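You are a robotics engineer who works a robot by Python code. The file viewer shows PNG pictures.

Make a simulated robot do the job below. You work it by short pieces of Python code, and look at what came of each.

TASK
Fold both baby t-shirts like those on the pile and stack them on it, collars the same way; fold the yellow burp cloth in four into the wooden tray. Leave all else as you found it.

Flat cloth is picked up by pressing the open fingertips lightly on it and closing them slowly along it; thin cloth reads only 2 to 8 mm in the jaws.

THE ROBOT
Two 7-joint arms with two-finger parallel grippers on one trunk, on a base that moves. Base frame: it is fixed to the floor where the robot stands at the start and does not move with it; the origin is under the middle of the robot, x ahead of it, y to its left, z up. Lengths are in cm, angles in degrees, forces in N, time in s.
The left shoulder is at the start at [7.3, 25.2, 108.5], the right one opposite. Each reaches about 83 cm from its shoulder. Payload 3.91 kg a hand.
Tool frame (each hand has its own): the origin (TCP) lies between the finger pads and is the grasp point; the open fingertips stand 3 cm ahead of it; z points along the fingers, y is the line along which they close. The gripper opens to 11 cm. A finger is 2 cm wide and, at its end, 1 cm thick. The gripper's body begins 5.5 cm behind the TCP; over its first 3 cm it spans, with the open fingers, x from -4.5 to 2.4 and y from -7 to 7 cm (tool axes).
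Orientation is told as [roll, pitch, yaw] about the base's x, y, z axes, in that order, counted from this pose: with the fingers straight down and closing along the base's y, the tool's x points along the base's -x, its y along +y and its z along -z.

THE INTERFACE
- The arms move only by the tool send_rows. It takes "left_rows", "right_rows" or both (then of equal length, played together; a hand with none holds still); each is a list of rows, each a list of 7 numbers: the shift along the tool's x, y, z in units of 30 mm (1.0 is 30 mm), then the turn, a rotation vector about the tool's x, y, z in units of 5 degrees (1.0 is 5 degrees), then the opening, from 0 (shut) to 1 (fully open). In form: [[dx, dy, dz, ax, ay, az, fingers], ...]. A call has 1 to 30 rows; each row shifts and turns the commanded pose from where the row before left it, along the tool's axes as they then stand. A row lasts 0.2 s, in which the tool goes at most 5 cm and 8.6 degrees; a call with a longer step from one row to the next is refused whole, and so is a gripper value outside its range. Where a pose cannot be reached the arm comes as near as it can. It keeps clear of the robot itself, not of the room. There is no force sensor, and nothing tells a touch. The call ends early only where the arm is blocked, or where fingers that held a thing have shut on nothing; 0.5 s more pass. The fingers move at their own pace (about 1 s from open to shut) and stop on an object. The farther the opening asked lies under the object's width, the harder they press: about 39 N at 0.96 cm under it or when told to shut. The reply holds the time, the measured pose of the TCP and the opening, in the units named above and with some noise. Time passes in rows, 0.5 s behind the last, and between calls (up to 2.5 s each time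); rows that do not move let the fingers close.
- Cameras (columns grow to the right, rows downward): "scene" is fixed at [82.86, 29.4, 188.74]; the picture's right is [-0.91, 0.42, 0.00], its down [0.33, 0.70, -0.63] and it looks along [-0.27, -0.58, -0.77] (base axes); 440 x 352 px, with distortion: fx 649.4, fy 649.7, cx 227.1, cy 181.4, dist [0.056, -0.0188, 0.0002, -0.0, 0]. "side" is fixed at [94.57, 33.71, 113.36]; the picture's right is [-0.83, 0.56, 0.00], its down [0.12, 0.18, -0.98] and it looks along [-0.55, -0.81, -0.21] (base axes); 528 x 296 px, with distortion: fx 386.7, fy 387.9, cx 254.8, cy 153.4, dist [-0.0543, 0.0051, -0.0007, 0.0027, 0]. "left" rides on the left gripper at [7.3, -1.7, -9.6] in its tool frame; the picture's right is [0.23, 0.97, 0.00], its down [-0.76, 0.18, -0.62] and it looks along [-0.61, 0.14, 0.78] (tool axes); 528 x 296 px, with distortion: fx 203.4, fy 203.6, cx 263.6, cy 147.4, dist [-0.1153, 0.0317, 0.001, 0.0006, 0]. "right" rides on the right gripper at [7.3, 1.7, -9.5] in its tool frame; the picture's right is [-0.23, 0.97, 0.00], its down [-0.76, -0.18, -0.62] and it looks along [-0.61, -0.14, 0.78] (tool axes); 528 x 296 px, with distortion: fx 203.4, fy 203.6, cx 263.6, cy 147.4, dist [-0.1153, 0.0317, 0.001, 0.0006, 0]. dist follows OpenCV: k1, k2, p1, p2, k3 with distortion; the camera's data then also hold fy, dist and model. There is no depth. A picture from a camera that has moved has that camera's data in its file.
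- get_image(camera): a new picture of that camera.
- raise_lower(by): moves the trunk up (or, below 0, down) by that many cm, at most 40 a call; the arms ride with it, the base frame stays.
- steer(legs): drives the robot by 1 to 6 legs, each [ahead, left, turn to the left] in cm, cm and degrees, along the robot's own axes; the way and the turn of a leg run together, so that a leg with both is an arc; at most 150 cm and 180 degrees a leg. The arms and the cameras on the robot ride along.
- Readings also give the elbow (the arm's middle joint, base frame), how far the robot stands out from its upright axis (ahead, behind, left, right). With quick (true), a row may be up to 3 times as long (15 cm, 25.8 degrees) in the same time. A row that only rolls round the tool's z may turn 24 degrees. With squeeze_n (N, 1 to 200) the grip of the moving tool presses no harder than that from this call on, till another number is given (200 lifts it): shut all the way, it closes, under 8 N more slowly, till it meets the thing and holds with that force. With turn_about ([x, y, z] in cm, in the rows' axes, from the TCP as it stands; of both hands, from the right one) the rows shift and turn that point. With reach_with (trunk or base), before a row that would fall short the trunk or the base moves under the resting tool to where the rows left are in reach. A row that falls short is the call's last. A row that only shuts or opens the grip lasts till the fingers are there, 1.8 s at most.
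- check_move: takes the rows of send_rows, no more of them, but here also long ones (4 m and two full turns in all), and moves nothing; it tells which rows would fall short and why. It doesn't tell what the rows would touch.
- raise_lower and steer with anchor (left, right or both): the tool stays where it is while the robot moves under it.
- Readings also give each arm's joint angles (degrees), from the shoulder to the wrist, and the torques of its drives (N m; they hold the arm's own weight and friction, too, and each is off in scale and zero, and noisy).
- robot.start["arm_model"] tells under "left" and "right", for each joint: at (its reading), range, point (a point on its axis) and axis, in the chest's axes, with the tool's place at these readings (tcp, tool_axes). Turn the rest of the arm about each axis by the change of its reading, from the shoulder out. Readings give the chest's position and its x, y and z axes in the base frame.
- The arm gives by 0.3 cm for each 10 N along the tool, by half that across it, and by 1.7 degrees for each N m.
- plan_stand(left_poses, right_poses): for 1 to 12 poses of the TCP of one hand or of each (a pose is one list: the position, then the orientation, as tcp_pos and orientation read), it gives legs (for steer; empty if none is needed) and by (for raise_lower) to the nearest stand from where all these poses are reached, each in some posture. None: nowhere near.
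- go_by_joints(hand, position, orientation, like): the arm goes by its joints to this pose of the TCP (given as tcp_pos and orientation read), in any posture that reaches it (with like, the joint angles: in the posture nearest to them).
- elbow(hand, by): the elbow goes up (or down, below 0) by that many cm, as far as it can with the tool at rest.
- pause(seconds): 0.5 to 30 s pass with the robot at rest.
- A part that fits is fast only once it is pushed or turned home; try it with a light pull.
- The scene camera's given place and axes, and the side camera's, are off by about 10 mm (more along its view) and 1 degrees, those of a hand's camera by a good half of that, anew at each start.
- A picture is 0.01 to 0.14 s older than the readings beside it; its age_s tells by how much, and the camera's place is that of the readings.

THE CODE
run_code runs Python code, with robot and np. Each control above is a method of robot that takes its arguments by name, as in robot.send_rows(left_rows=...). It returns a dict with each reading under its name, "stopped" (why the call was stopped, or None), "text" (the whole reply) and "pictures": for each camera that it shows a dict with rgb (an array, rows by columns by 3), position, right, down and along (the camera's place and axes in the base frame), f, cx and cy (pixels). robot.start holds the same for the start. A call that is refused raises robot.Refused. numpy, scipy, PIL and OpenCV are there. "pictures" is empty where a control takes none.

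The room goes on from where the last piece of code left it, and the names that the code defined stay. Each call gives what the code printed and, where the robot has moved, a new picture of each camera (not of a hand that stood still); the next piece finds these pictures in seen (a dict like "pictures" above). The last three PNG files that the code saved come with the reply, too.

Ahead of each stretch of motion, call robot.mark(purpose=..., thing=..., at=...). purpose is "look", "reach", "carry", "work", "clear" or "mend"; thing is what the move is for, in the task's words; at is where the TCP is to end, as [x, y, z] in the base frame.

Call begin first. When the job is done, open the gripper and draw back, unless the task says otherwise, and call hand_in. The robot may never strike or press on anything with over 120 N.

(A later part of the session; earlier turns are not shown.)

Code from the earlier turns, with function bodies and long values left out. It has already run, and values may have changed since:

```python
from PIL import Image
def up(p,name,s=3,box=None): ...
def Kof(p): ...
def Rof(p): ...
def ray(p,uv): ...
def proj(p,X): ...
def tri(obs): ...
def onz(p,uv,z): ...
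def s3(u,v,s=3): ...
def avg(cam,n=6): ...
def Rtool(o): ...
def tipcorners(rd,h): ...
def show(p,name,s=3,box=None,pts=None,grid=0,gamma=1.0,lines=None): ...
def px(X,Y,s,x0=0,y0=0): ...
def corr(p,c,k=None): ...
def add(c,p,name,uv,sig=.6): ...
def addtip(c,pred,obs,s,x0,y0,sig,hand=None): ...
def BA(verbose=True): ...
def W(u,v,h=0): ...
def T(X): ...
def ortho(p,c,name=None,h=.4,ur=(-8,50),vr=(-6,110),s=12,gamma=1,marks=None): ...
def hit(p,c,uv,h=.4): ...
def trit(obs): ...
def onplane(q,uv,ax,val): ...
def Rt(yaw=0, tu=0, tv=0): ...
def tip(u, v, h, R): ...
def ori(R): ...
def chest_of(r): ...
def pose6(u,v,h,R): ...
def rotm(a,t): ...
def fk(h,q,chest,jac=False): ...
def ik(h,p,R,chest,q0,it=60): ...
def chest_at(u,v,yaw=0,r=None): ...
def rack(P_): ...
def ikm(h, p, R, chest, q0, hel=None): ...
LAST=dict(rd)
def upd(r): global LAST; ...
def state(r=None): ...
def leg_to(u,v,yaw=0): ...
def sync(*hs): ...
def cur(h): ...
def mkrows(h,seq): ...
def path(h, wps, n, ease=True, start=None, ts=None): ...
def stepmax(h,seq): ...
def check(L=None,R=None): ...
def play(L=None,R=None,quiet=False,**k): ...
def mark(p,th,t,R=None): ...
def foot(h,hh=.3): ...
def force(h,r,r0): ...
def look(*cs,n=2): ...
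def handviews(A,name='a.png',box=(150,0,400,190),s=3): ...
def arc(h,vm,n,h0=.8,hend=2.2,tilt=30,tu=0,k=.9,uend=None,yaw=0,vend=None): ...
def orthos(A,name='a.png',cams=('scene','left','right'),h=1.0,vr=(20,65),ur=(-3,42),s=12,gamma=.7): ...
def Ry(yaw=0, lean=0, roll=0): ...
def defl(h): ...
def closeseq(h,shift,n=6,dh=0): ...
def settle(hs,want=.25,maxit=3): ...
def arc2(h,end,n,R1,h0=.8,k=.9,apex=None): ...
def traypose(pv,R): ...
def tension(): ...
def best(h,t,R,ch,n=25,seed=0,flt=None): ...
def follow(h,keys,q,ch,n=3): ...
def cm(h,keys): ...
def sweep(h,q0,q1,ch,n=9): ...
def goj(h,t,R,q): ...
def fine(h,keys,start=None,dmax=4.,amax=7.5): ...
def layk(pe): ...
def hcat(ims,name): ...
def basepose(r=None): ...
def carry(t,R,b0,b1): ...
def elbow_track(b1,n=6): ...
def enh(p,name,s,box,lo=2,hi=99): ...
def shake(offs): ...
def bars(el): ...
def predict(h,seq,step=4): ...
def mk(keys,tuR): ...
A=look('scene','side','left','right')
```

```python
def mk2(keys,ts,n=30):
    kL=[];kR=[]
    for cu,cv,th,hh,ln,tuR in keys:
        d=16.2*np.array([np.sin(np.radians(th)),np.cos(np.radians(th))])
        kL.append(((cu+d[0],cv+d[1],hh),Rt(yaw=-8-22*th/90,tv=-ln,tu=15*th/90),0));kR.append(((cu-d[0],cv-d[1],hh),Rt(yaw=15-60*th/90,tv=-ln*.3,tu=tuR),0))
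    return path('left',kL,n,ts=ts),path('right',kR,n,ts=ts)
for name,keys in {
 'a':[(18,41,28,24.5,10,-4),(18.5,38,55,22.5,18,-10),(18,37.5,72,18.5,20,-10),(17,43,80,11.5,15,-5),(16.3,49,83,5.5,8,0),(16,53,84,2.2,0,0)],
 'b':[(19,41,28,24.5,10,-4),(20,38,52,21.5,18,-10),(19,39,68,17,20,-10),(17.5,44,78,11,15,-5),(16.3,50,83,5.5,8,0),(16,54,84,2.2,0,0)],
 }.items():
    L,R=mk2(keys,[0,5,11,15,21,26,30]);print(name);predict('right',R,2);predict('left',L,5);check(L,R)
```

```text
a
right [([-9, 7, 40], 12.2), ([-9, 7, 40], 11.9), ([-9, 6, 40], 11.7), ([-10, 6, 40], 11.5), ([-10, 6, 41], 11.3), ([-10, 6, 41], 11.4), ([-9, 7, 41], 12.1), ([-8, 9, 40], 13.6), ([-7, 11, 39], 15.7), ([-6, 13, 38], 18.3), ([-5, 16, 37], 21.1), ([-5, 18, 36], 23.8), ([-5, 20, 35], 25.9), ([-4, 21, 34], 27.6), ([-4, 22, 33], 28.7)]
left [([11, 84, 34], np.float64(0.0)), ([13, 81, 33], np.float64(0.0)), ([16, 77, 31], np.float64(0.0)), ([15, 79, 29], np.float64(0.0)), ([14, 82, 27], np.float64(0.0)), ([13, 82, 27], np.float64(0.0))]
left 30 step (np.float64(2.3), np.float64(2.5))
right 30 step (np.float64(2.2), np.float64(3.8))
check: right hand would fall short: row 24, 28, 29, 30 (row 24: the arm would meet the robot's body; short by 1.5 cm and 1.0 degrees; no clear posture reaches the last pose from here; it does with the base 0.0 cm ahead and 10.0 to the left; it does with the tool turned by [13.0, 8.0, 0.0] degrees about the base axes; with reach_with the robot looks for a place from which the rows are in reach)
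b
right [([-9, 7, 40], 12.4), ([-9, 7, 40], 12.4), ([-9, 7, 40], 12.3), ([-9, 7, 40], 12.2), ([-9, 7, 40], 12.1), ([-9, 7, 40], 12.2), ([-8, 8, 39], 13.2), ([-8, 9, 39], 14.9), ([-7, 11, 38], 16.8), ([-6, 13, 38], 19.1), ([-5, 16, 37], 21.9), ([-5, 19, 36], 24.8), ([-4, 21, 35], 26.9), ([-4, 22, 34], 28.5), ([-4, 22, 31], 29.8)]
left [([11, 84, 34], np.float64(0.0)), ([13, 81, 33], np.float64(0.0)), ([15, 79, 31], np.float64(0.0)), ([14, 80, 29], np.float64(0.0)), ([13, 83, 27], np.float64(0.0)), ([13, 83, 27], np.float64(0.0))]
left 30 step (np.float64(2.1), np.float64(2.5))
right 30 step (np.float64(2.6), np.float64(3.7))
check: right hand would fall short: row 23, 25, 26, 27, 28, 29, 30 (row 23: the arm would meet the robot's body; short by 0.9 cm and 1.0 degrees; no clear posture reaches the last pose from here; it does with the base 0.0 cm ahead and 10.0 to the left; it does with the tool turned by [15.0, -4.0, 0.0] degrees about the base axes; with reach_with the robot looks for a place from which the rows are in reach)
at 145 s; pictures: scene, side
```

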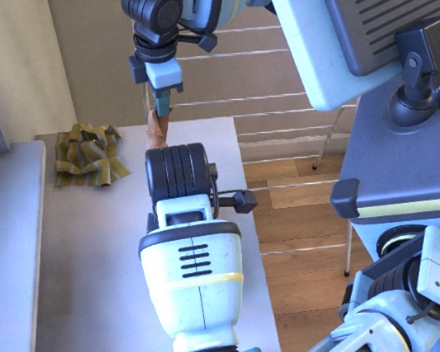

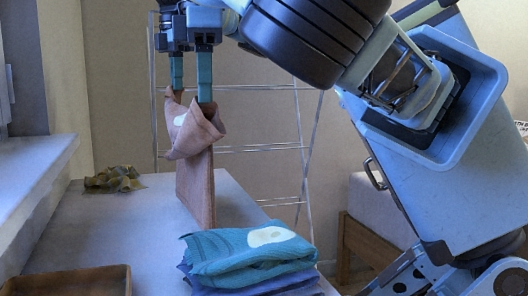

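```python
def mk2(keys,ts,n=30):
    kL=[];kR=[]
    for cu,cv,th,hh,ln,tuR,tvR in keys:
        d=16.2*np.array([np.sin(np.radians(th)),np.cos(np.radians(th))])
        kL.append(((cu+d[0],cv+d[1],hh),Rt(yaw=-8-22*th/90,tv=-ln,tu=15*th/90),0));kR.append(((cu-d[0],cv-d[1],hh),Rt(yaw=15-60*th/90,tv=tvR,tu=tuR),0))
    return path('left',kL,n,ts=ts),path('right',kR,n,ts=ts)
for name,keys in {
 'c':[(19,40,28,24.5,10,-4,-3),(19.5,37,52,22.5,18,-10,-5),(18.5,37,70,18.5,20,-10,-5),(17.3,42,78,11.5,15,-5,0),(16.5,47.5,81,5.5,8,0,7),(16.2,51.5,82,2.2,0,0,12)],
 }.items():
    L,R=mk2(keys,[0,5,11,15,21,26,30]);print(name);predict('right',R,2);predict('left',L,5);check(L,R);print(L[-1][0],R[-1][0])
```

```text
c
right [([-9, 7, 40], 12.3), ([-9, 7, 40], 12.0), ([-9, 6, 40], 11.8), ([-9, 6, 40], 11.6), ([-10, 6, 40], 11.3), ([-10, 6, 40], 11.2), ([-9, 6, 40], 11.6), ([-9, 7, 39], 12.9), ([-8, 8, 38], 14.3), ([-7, 10, 37], 16.1), ([-6, 11, 36], 17.9), ([-5, 12, 34], 19.8), ([-5, 14, 33], 21.5), ([-4, 14, 32], 22.9), ([-4, 15, 31], 23.9)]
left [([12, 84, 34], np.float64(0.0)), ([14, 80, 33], np.float64(0.0)), ([16, 77, 31], np.float64(0.0)), ([15, 79, 29], np.float64(0.0)), ([14, 81, 27], np.float64(0.0)), ([14, 81, 27], np.float64(0.0))]
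left 30 step (np.float64(2.2), np.float64(2.5))
right 30 step (np.float64(2.4), np.float64(3.7))
check: every row is in reach
[32.24234271 53.75460424  2.2       ] [ 0.15765729 49.24539576  2.2       ]
at 145 s; pictures: scene, side
```

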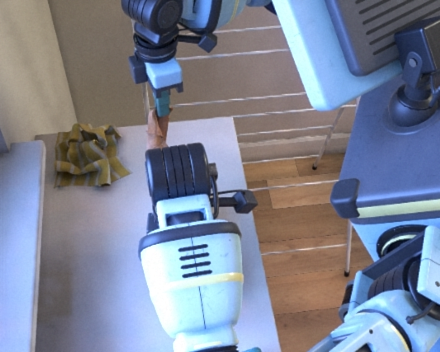

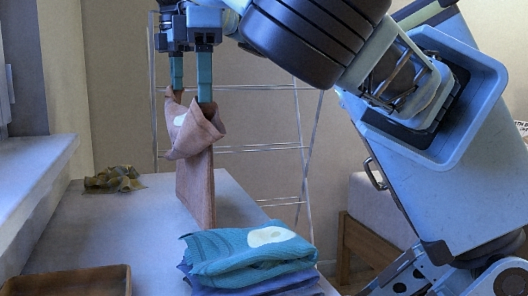

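```python
for name,keys in {
 'd':[(19,39,28,26.3,10,-6,-5),(19.5,35,58,26.3,20,-14,-12),(18.5,37.5,70,22.8,20,-12,-8),(17.5,40,77,16.5,17,-6,-2),(16.7,45.5,81,8.5,9,0,6),(16.4,51.5,82,2.2,0,0,12)],
 }.items():
    L,R=mk2(keys,[0,5,11,15,20,25,30]);print(name);predict('right',R,2);predict('left',L,5);check(L,R);print(L[-1][0],R[-1][0])
```

```text
d
right [([-9, 7, 40], 12.4), ([-9, 7, 40], 12.2), ([-9, 7, 41], 12.1), ([-9, 7, 41], 12.0), ([-10, 8, 42], 12.0), ([-10, 8, 43], 12.4), ([-9, 9, 43], 12.9), ([-9, 9, 42], 13.4), ([-9, 9, 41], 13.4), ([-8, 9, 39], 14.3), ([-7, 10, 38], 16.1), ([-6, 12, 36], 18.1), ([-5, 13, 35], 20.3), ([-5, 14, 33], 22.2), ([-4, 15, 32], 23.6)]
left [([12, 83, 35], np.float64(0.0)), ([15, 77, 35], np.float64(0.0)), ([15, 76, 33], np.float64(0.0)), ([15, 77, 30], np.float64(0.0)), ([14, 80, 28], np.float64(0.0)), ([14, 81, 27], np.float64(0.0))]
left 30 step (np.float64(2.7), np.float64(2.6))
right 30 step (np.float64(2.5), np.float64(4.5))
check: every row is in reach
[32.44234271 53.75460424  2.2       ] [ 0.35765729 49.24539576  2.2       ]
at 145 s; pictures: scene, side
```

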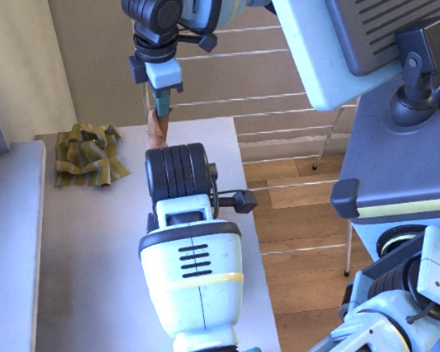

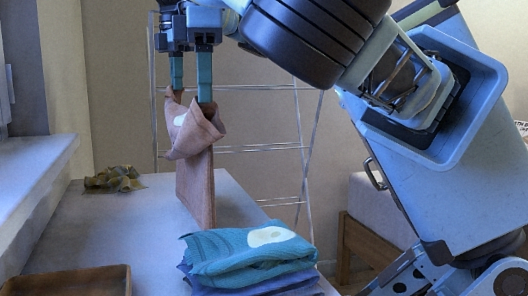

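```python
mark('carry','orange t-shirt',R[-1][0],R[-1][1])
play(L[:21],R[:21]);print(bars(LAST['right_elbow']))
A=look('scene','side','left','right')
show(A['scene'],'a.png',2);show(A['side'],'b.png',2)
Image.fromarray(np.vstack([show(A[c],None,2,gamma=.7) for c in('left','right')])).save('c.png')
```

```text
left tip [32.9  45.1  12.97] ori(table) [ -6.2 -18.  -26.3] w 0.15 elb [15. 78. 30.] q [127, 52, -88, 97, -93, 79, -136]
right tip [ 1.04 39.23 12.93] ori(table) [ -1.    3.8 -37.7] w 0.22 elb [-8. 10. 41.] q [145, 0, -98, 104, 116, -77, 112]
base [-33.3  45.7] -24.9 chest [21.8, -19.78, 109.66] t 149.6 stopped None rack 15
err {'left': [-0.11, -0.01, 0.06], 'right': [-0.12, 0.05, 0.02]}
14.8
at 150 s; pictures: scene, right, left, side, a.png, b.png, c.png
```

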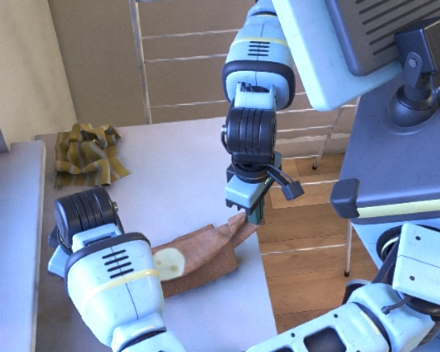

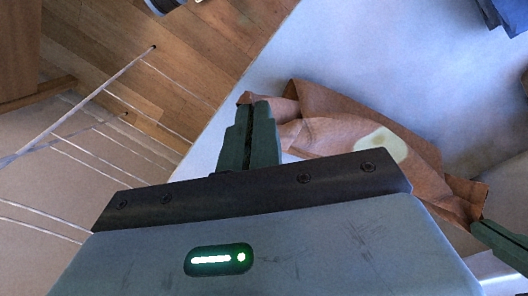

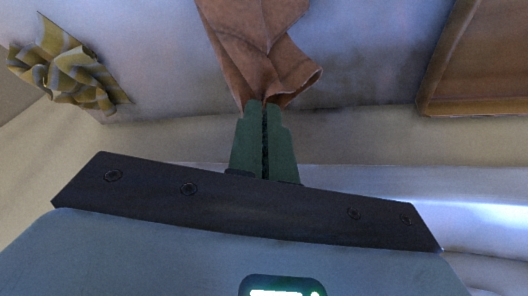

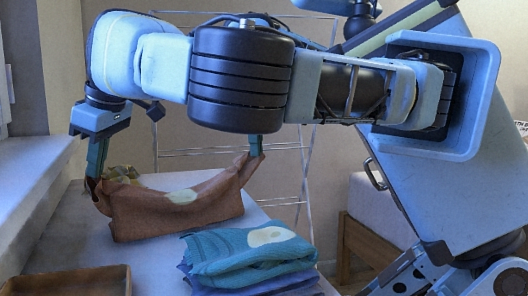

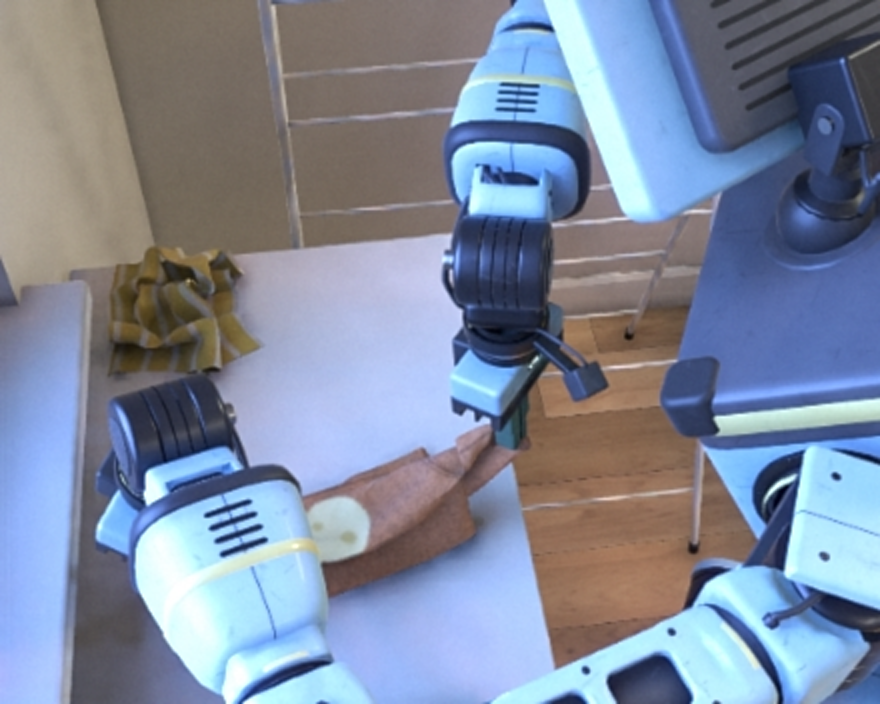

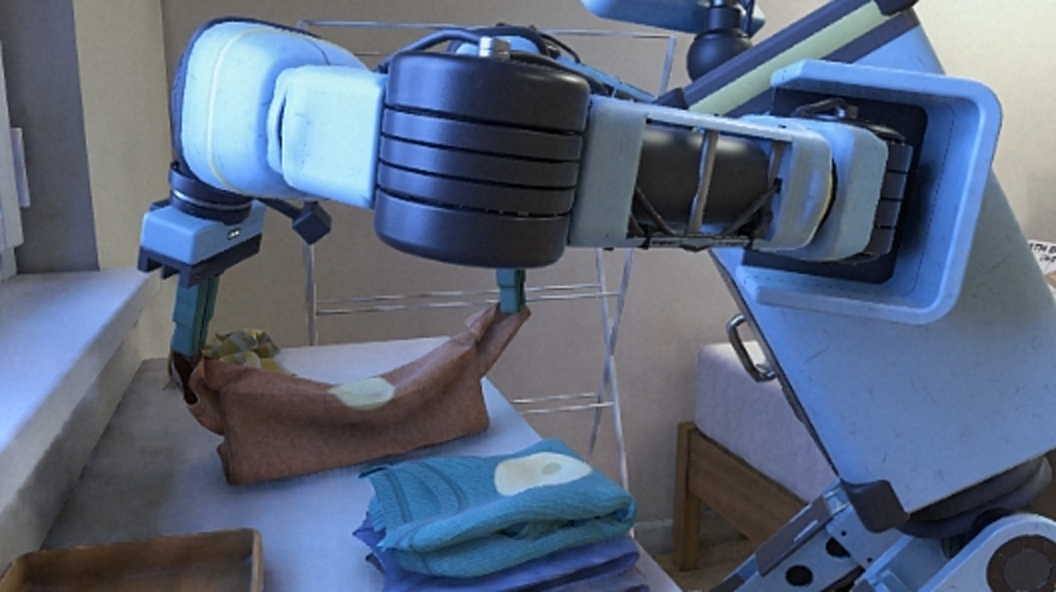

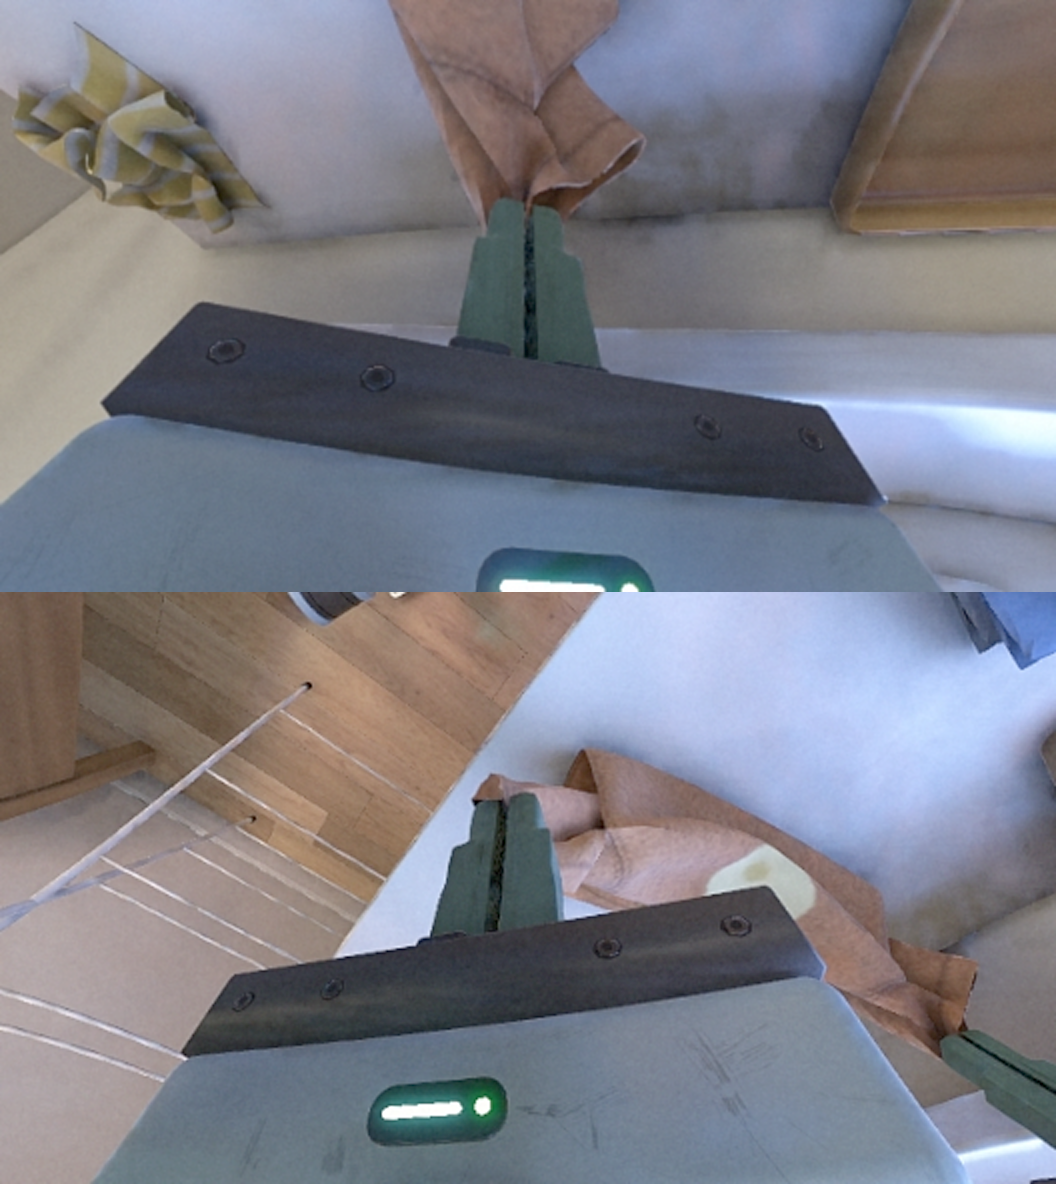

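```python
orthos(A,'a.png',cams=('scene','left','right'),h=.6,vr=(20,62),ur=(-3,42),s=11)
show(A['side'],'b.png',5,box=(70,130,280,260),gamma=.7)
show(A['right'],'c.png',5,box=(220,60,500,240),gamma=.7)
```

```text
at 150 s; pictures: a.png, b.png, c.png
```

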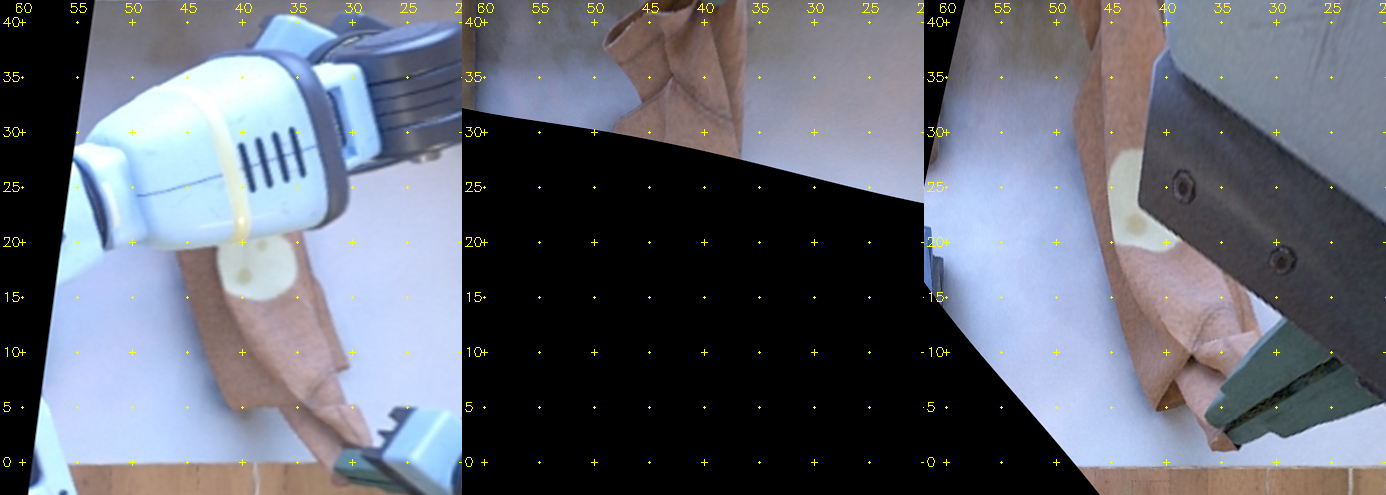

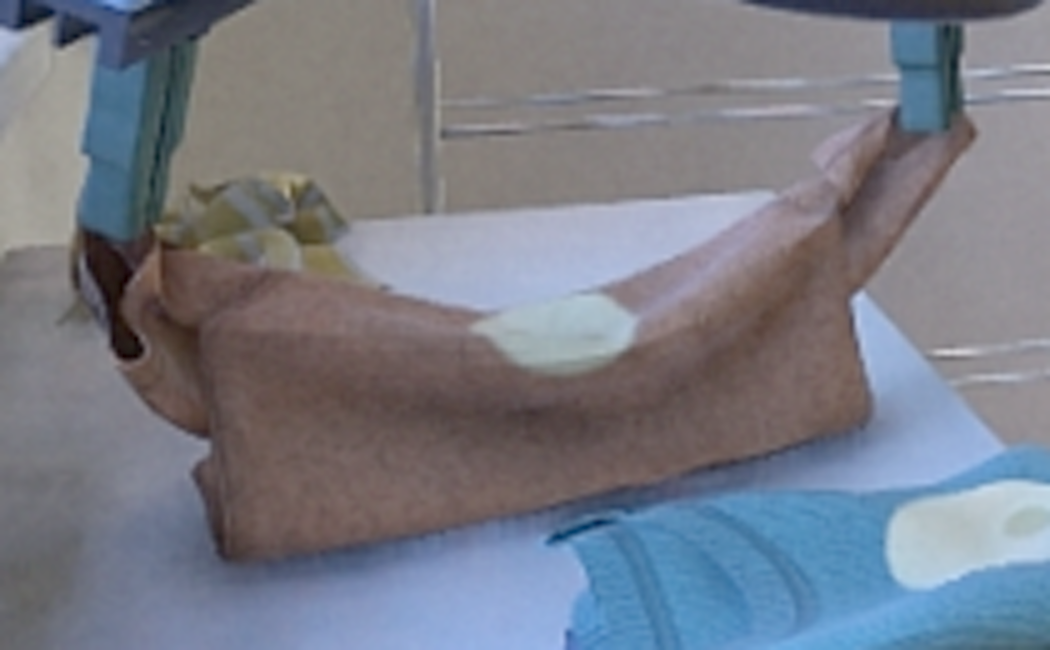

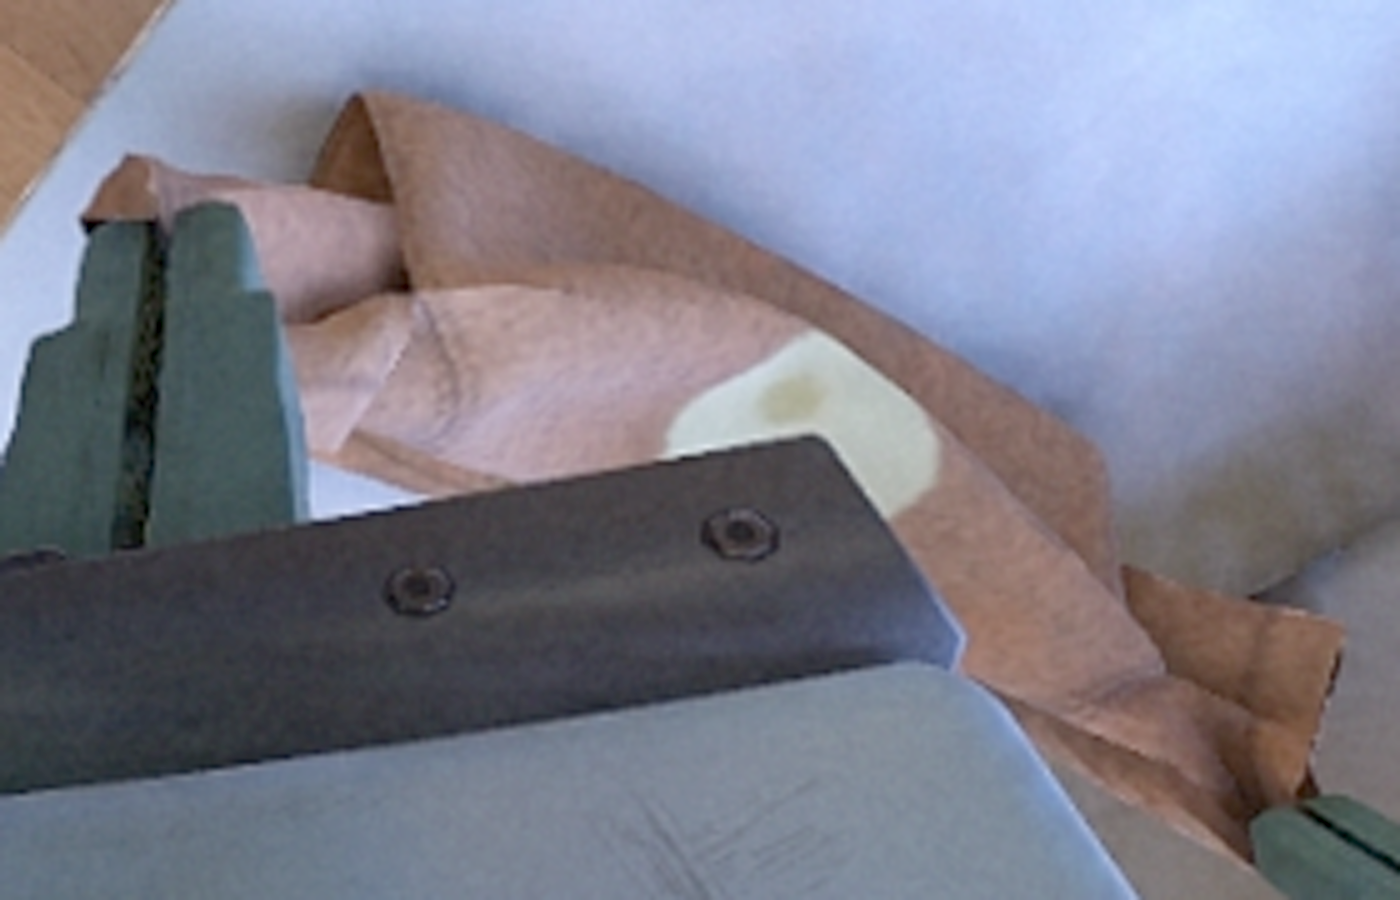

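```python
keys=[(16.6,47,81,9.5,9,0,7),(16.1,51.5,82.5,5,3,0,13),(15.9,54,83.5,2.4,0,0,18)]
def mk3(keys,ts,n,dd):
    kL=[];kR=[]
    for (cu,cv,th,hh,ln,tuR,tvR),d0 in zip(keys,dd):
        d=d0*np.array([np.sin(np.radians(th)),np.cos(np.radians(th))])
        kL.append(((cu+d[0],cv+d[1],hh),Rt(yaw=-8-22*th/90,tv=-ln,tu=15*th/90),0));kR.append(((cu-d[0],cv-d[1],hh),Rt(yaw=15-60*th/90,tv=tvR,tu=tuR),0))
    return path('left',kL,n,ts=ts),path('right',kR,n,ts=ts)
L,R=mk3(keys,[0,4,8,11],11,[16.6,16.9,16.9]);print(L[-1][0],R[-1][0])
if check(L,R):
    mark('carry','orange t-shirt',R[-1][0],R[-1][1]);play(L,R)
    A=look('scene','side','left','right')
    orthos(A,'a.png',cams=('scene','left','right'),h=1,vr=(22,64),ur=(-5,42),s=11)
    show(A['side'],'b.png',5,box=(50,140,290,280),gamma=.7)
    show(A['right'],'c.png',2,gamma=.7)
```

```text
[32.69136436 55.91313431  2.4       ] [-0.89136436 52.08686569  2.4       ]
left 11 step (np.float64(1.9), np.float64(1.9))
right 11 step (np.float64(2.1), np.float64(1.9))
check: every row is in reach
left tip [32.7  55.88  2.47] ori(table) [  6.5 -12.2 -29.1] w 0.15 elb [13. 83. 27.] q [121, 61, -96, 103, -104, 79, -139]
right tip [-0.93 52.11  2.45] ori(table) [ 13.9  11.9 -39.2] w 0.22 elb [-4. 16. 32.] q [130, -12, -103, 104, 96, -55, 130]
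base [-33.3  45.7] -24.9 chest [21.82, -19.81, 109.63] t 152.9 stopped None rack 23
err {'left': [0.01, -0.02, 0.07], 'right': [-0.03, 0.01, 0.05]}
at 153 s; pictures: scene, right, left, side, a.png, b.png, c.png
```

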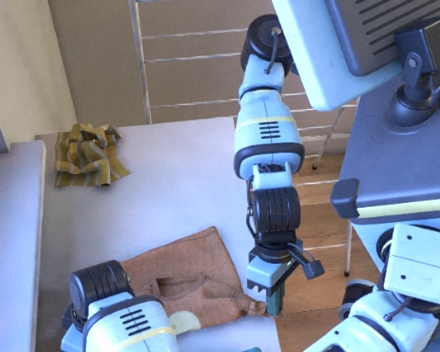

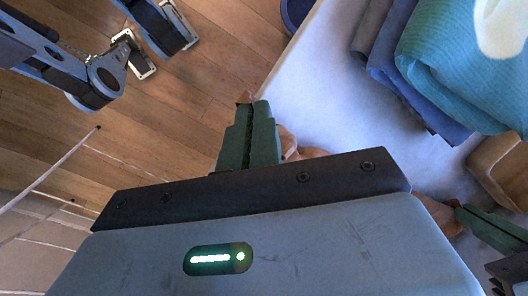

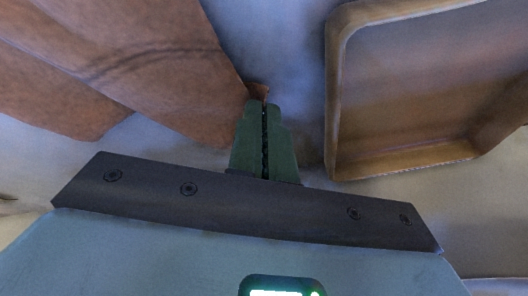

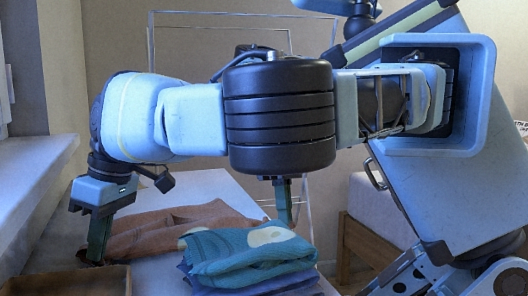

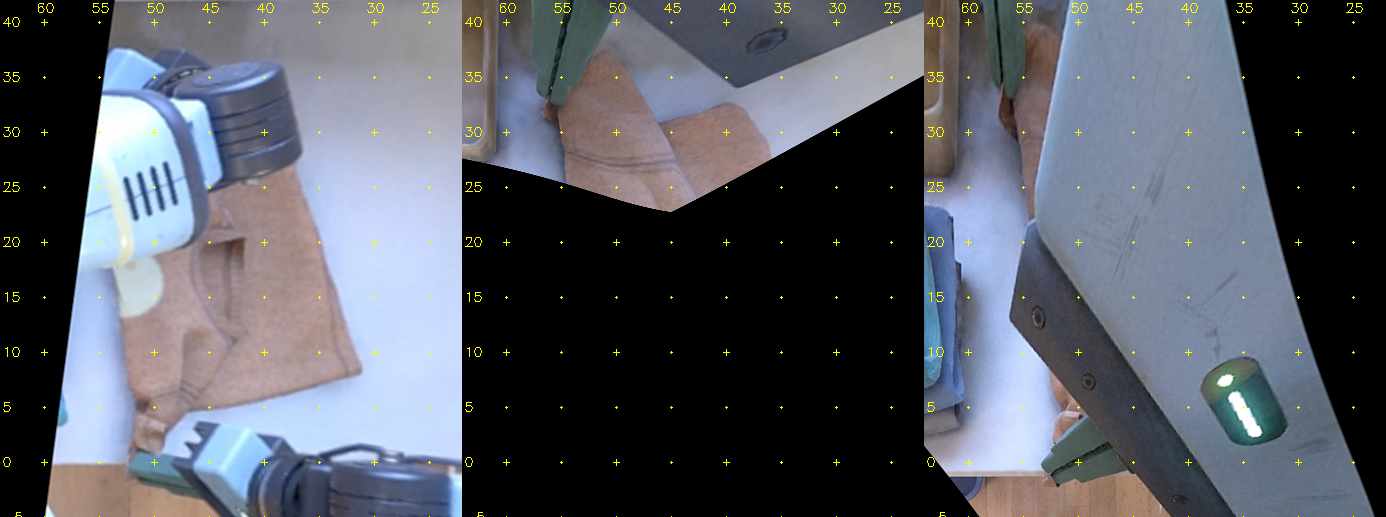

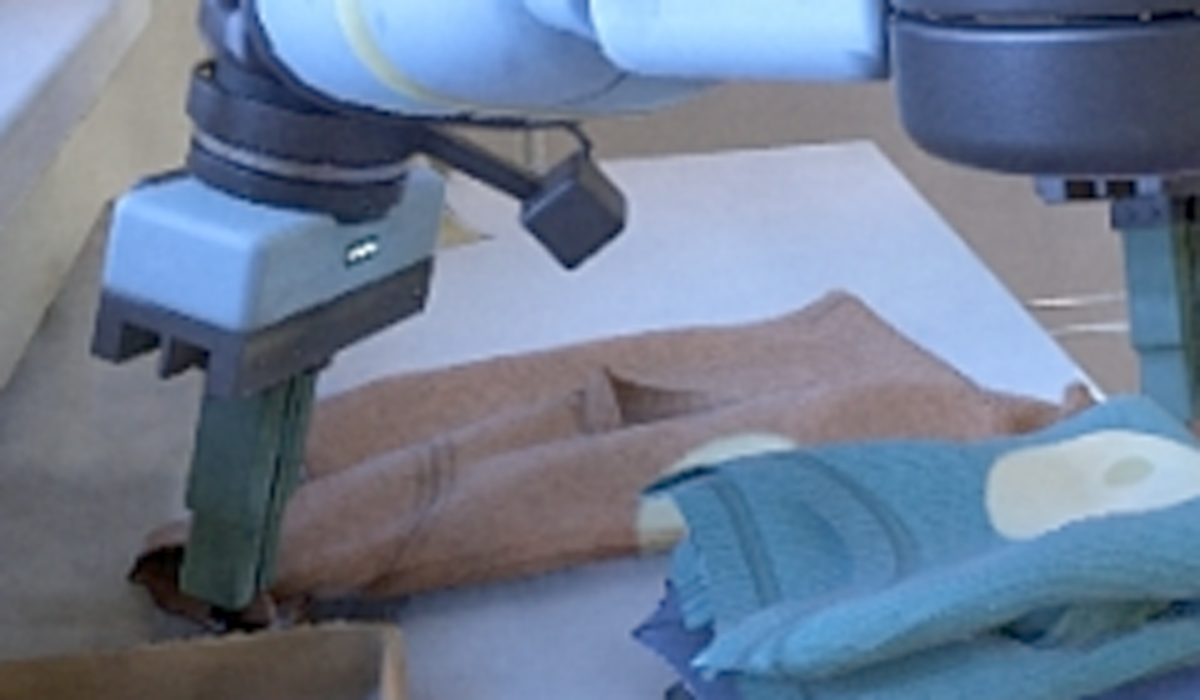

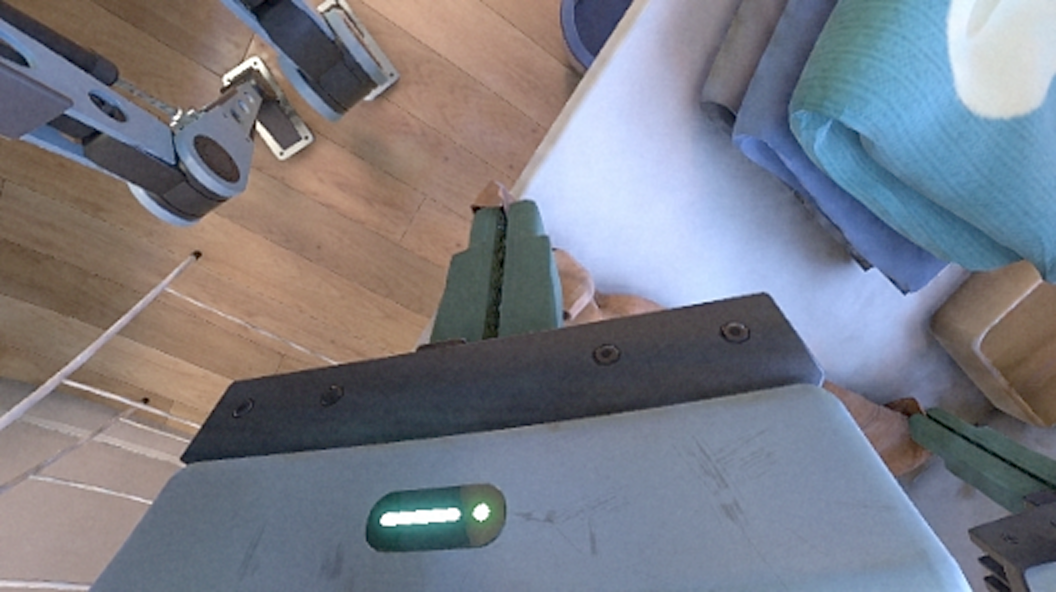

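```python
tL,RL,_=cur('left');tR,RR,_=cur('right')
L=[(tL+[0,0,0],RL,1.5),(tL+[0,0,.2],RL,2.6),(tL+[0,0,.8],RL,2.8)];R=[(tR+[0,0,0],RR,1.5),(tR+[0,0,.2],RR,2.6),(tR+[0,0,.8],RR,2.8)]
L+=path('left',[((31.5,56,7.5),RL,3),((17,61,16),Rt(-20),3)],10,start=L[-1])
R+=path('right',[((0,50,7.5),RR,3),((13,31,13),Rt(5),3)],10,start=R[-1])
predict('right',R,2);predict('left',L,4)
if check(L,R):
    mark('clear','orange t-shirt',R[-1][0],R[-1][1]);play(L,R)
    A=look('scene','side','left','right')
    orthos(A,'a.png',cams=('scene','left','right'),h=1.2,vr=(24,62),ur=(-5,42),s=12)
    Image.fromarray(np.vstack([show(A[c],None,2,gamma=.7) for c in('left','right')])).save('c.png')
```

```text
right [([-4, 16, 32], 24.0), ([-5, 15, 33], 22.5), ([-5, 13, 35], 19.8), ([-6, 11, 36], 17.9), ([-7, 9, 36], 16.3), ([-7, 8, 36], 15.5)]
left [([13, 83, 28], np.float64(0.0)), ([12, 85, 30], np.float64(0.0)), ([8, 89, 31], np.float64(0.0))]
left 13 step (np.float64(2.7), np.float64(2.5))
right 13 step (np.float64(3.5), np.float64(7.3))
check: every row is in reach
left tip [17.   61.   16.02] ori(table) [ -0.   -0.1 -20.2] w 3.07 elb [ 8. 89. 30.] q [135, 75, -85, 126, -76, 103, -123]
right tip [12.91 30.99 13.04] ori(table) [-0.1  0.2  5.2] w 2.81 elb [-7.  8. 35.] q [135, 3, -95, 83, 105, -88, 50]
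base [-33.3  45.7] -24.9 chest [21.82, -19.8, 109.57] t 161.1 stopped None rack 14
err {'left': [-0.0, 0.01, 0.02], 'right': [-0.08, -0.01, 0.04]}
at 161 s; pictures: scene, right, left, side, a.png, c.png
```

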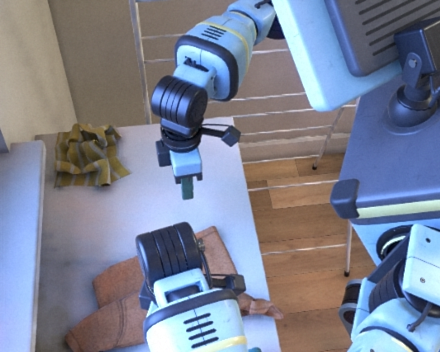

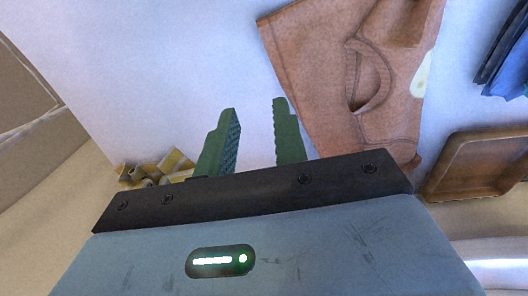

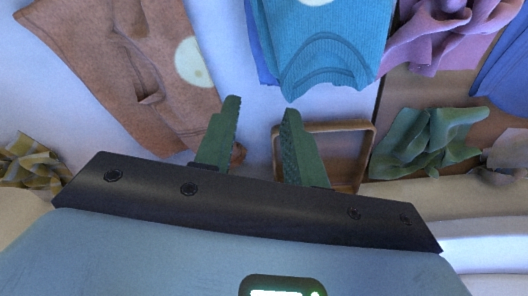

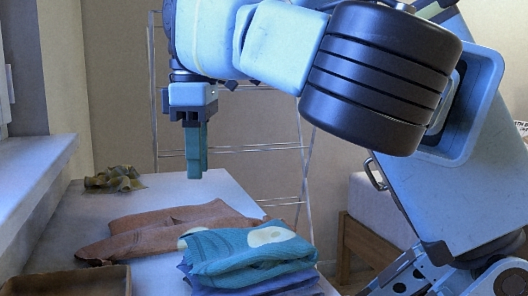

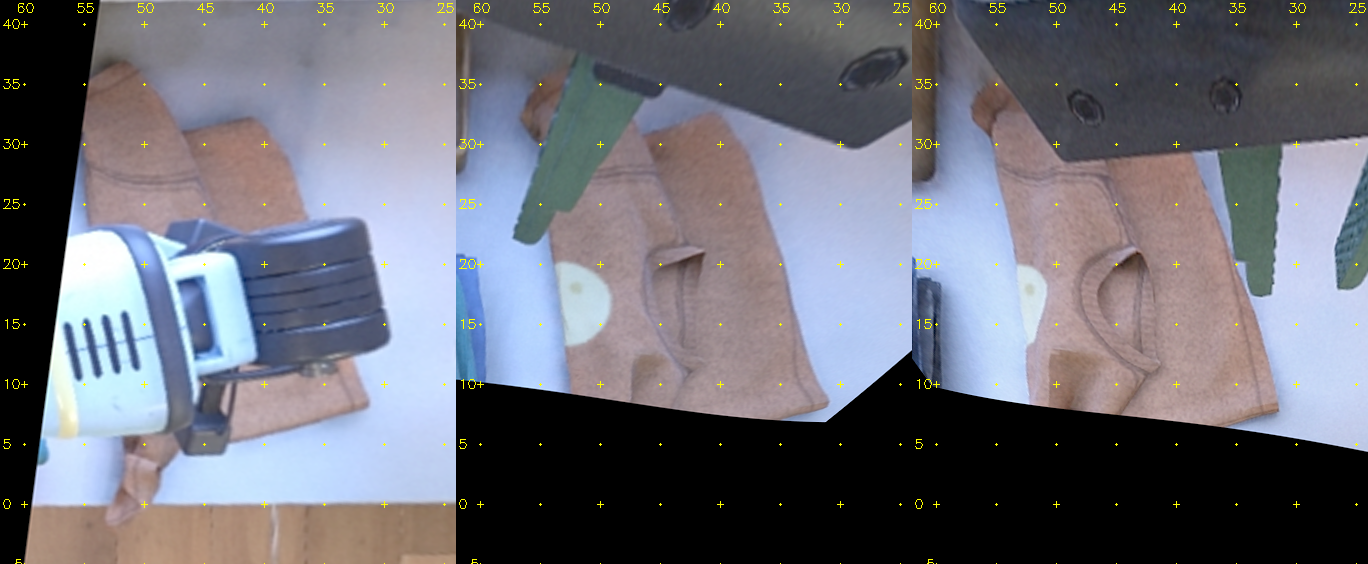

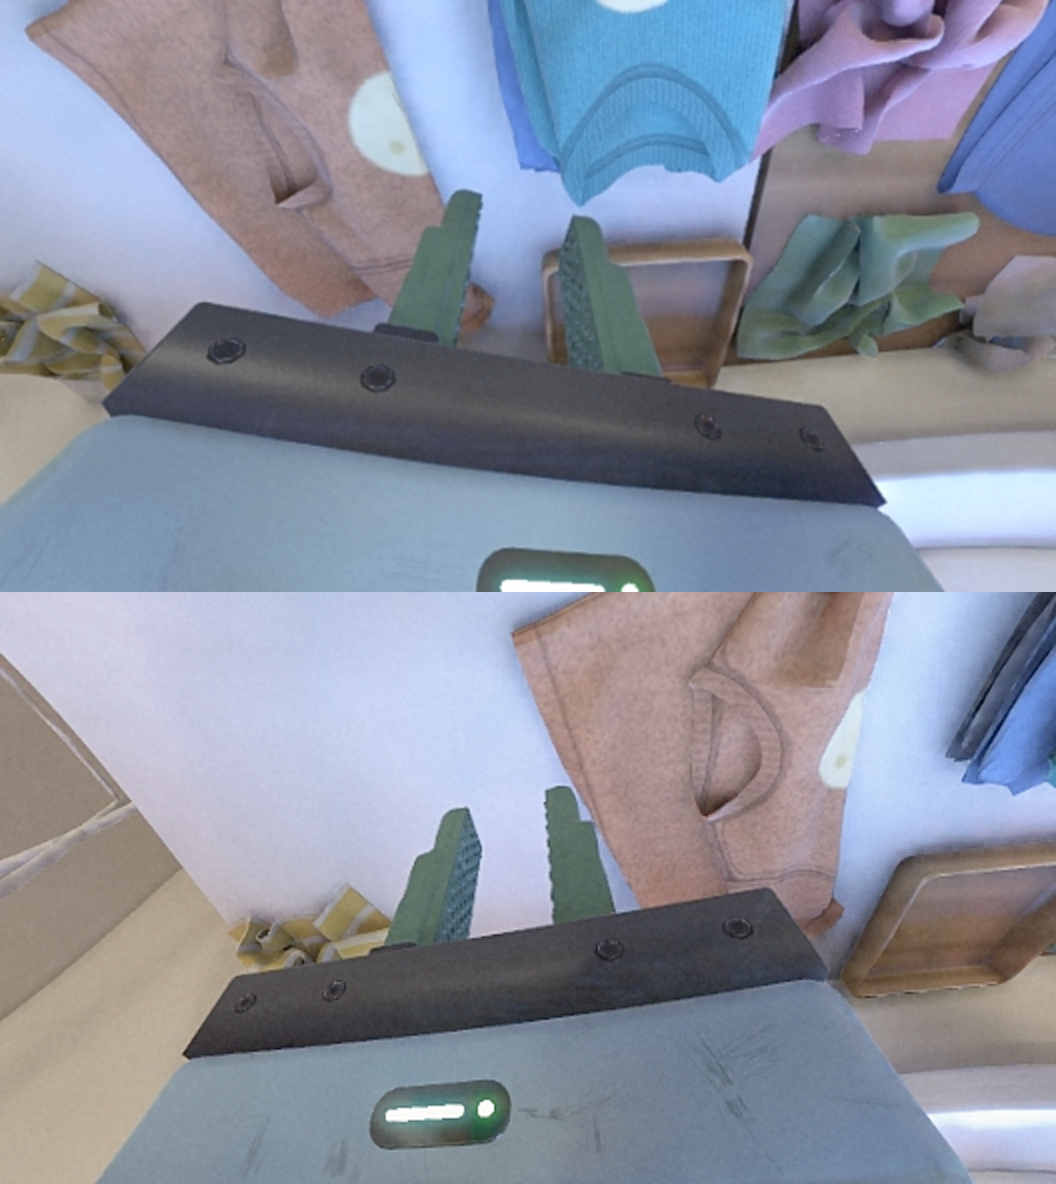

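```python
A_l1=A
def predict_base(h,b1,t=None,Rm=None,n=5,q=None):
    b0=basepose();q=np.array(q if q is not None else LAST[h+'_joint angles']);t0,R0_,_=cur(h);out=[]
    t=t0 if t is None else t;Rm=R0_ if Rm is None else Rm
    for s in np.linspace(0,1,n+1)[1:]:
        b=b0+(np.array(b1)-b0)*s;ch=chest_at(*b,r=LAST);q,e,pts=ik(h,tip(*t,Rm),Rm,ch,q)
        out.append((T(pts[3]).round().astype(int).tolist(),bars(pts[3]),round(float(e),1)))
    print(h,out,q.round());return q
qR=predict_base('right',(-29,45,0));qL=predict_base('left',(-29,45,0))
qR=predict_base('right',(-30,47,0))
print(elbow_track((-29,45,0)))
show(A['right'],'a.png',6,box=(300,0,460,175),gamma=.7,grid=10)
show(A['left'],'b.png',6,box=(60,0,250,175),gamma=.7,grid=10)
show(A['side'],'c.png',6,box=(70,180,290,280),gamma=.7,grid=10)
```

```text
right [([-5, 6, 36], 14.0, 0.0), ([-2, 4, 36], 12.9, 0.0), ([0, 3, 36], 12.0, 0.0), ([2, 2, 36], 11.5, 0.0), ([5, 1, 36], 11.3, 0.0)] [140.  39. -98. 120. 105. -86.  74.]
left [([8, 90, 31], 94.3, 0.0), ([7, 90, 32], 94.3, 0.0), ([7, 90, 32], 94.2, 0.0), ([6, 90, 33], 94.0, 0.0), ([5, 89, 33], 93.7, 0.0)] [ 133.   39.  -86.  111.  -77.   98. -127.]
right [([-5, 6, 36], 14.2, 0.0), ([-3, 5, 36], 13.2, 0.0), ([-1, 4, 36], 12.5, 0.0), ([1, 3, 36], 12.0, 0.0), ([3, 2, 36], 11.9, 0.0)] [140.  42. -98. 119. 105. -87.  71.]
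[14, 17, 19, 21, 24, 27]
at 161 s; pictures: a.png, b.png, c.png
```

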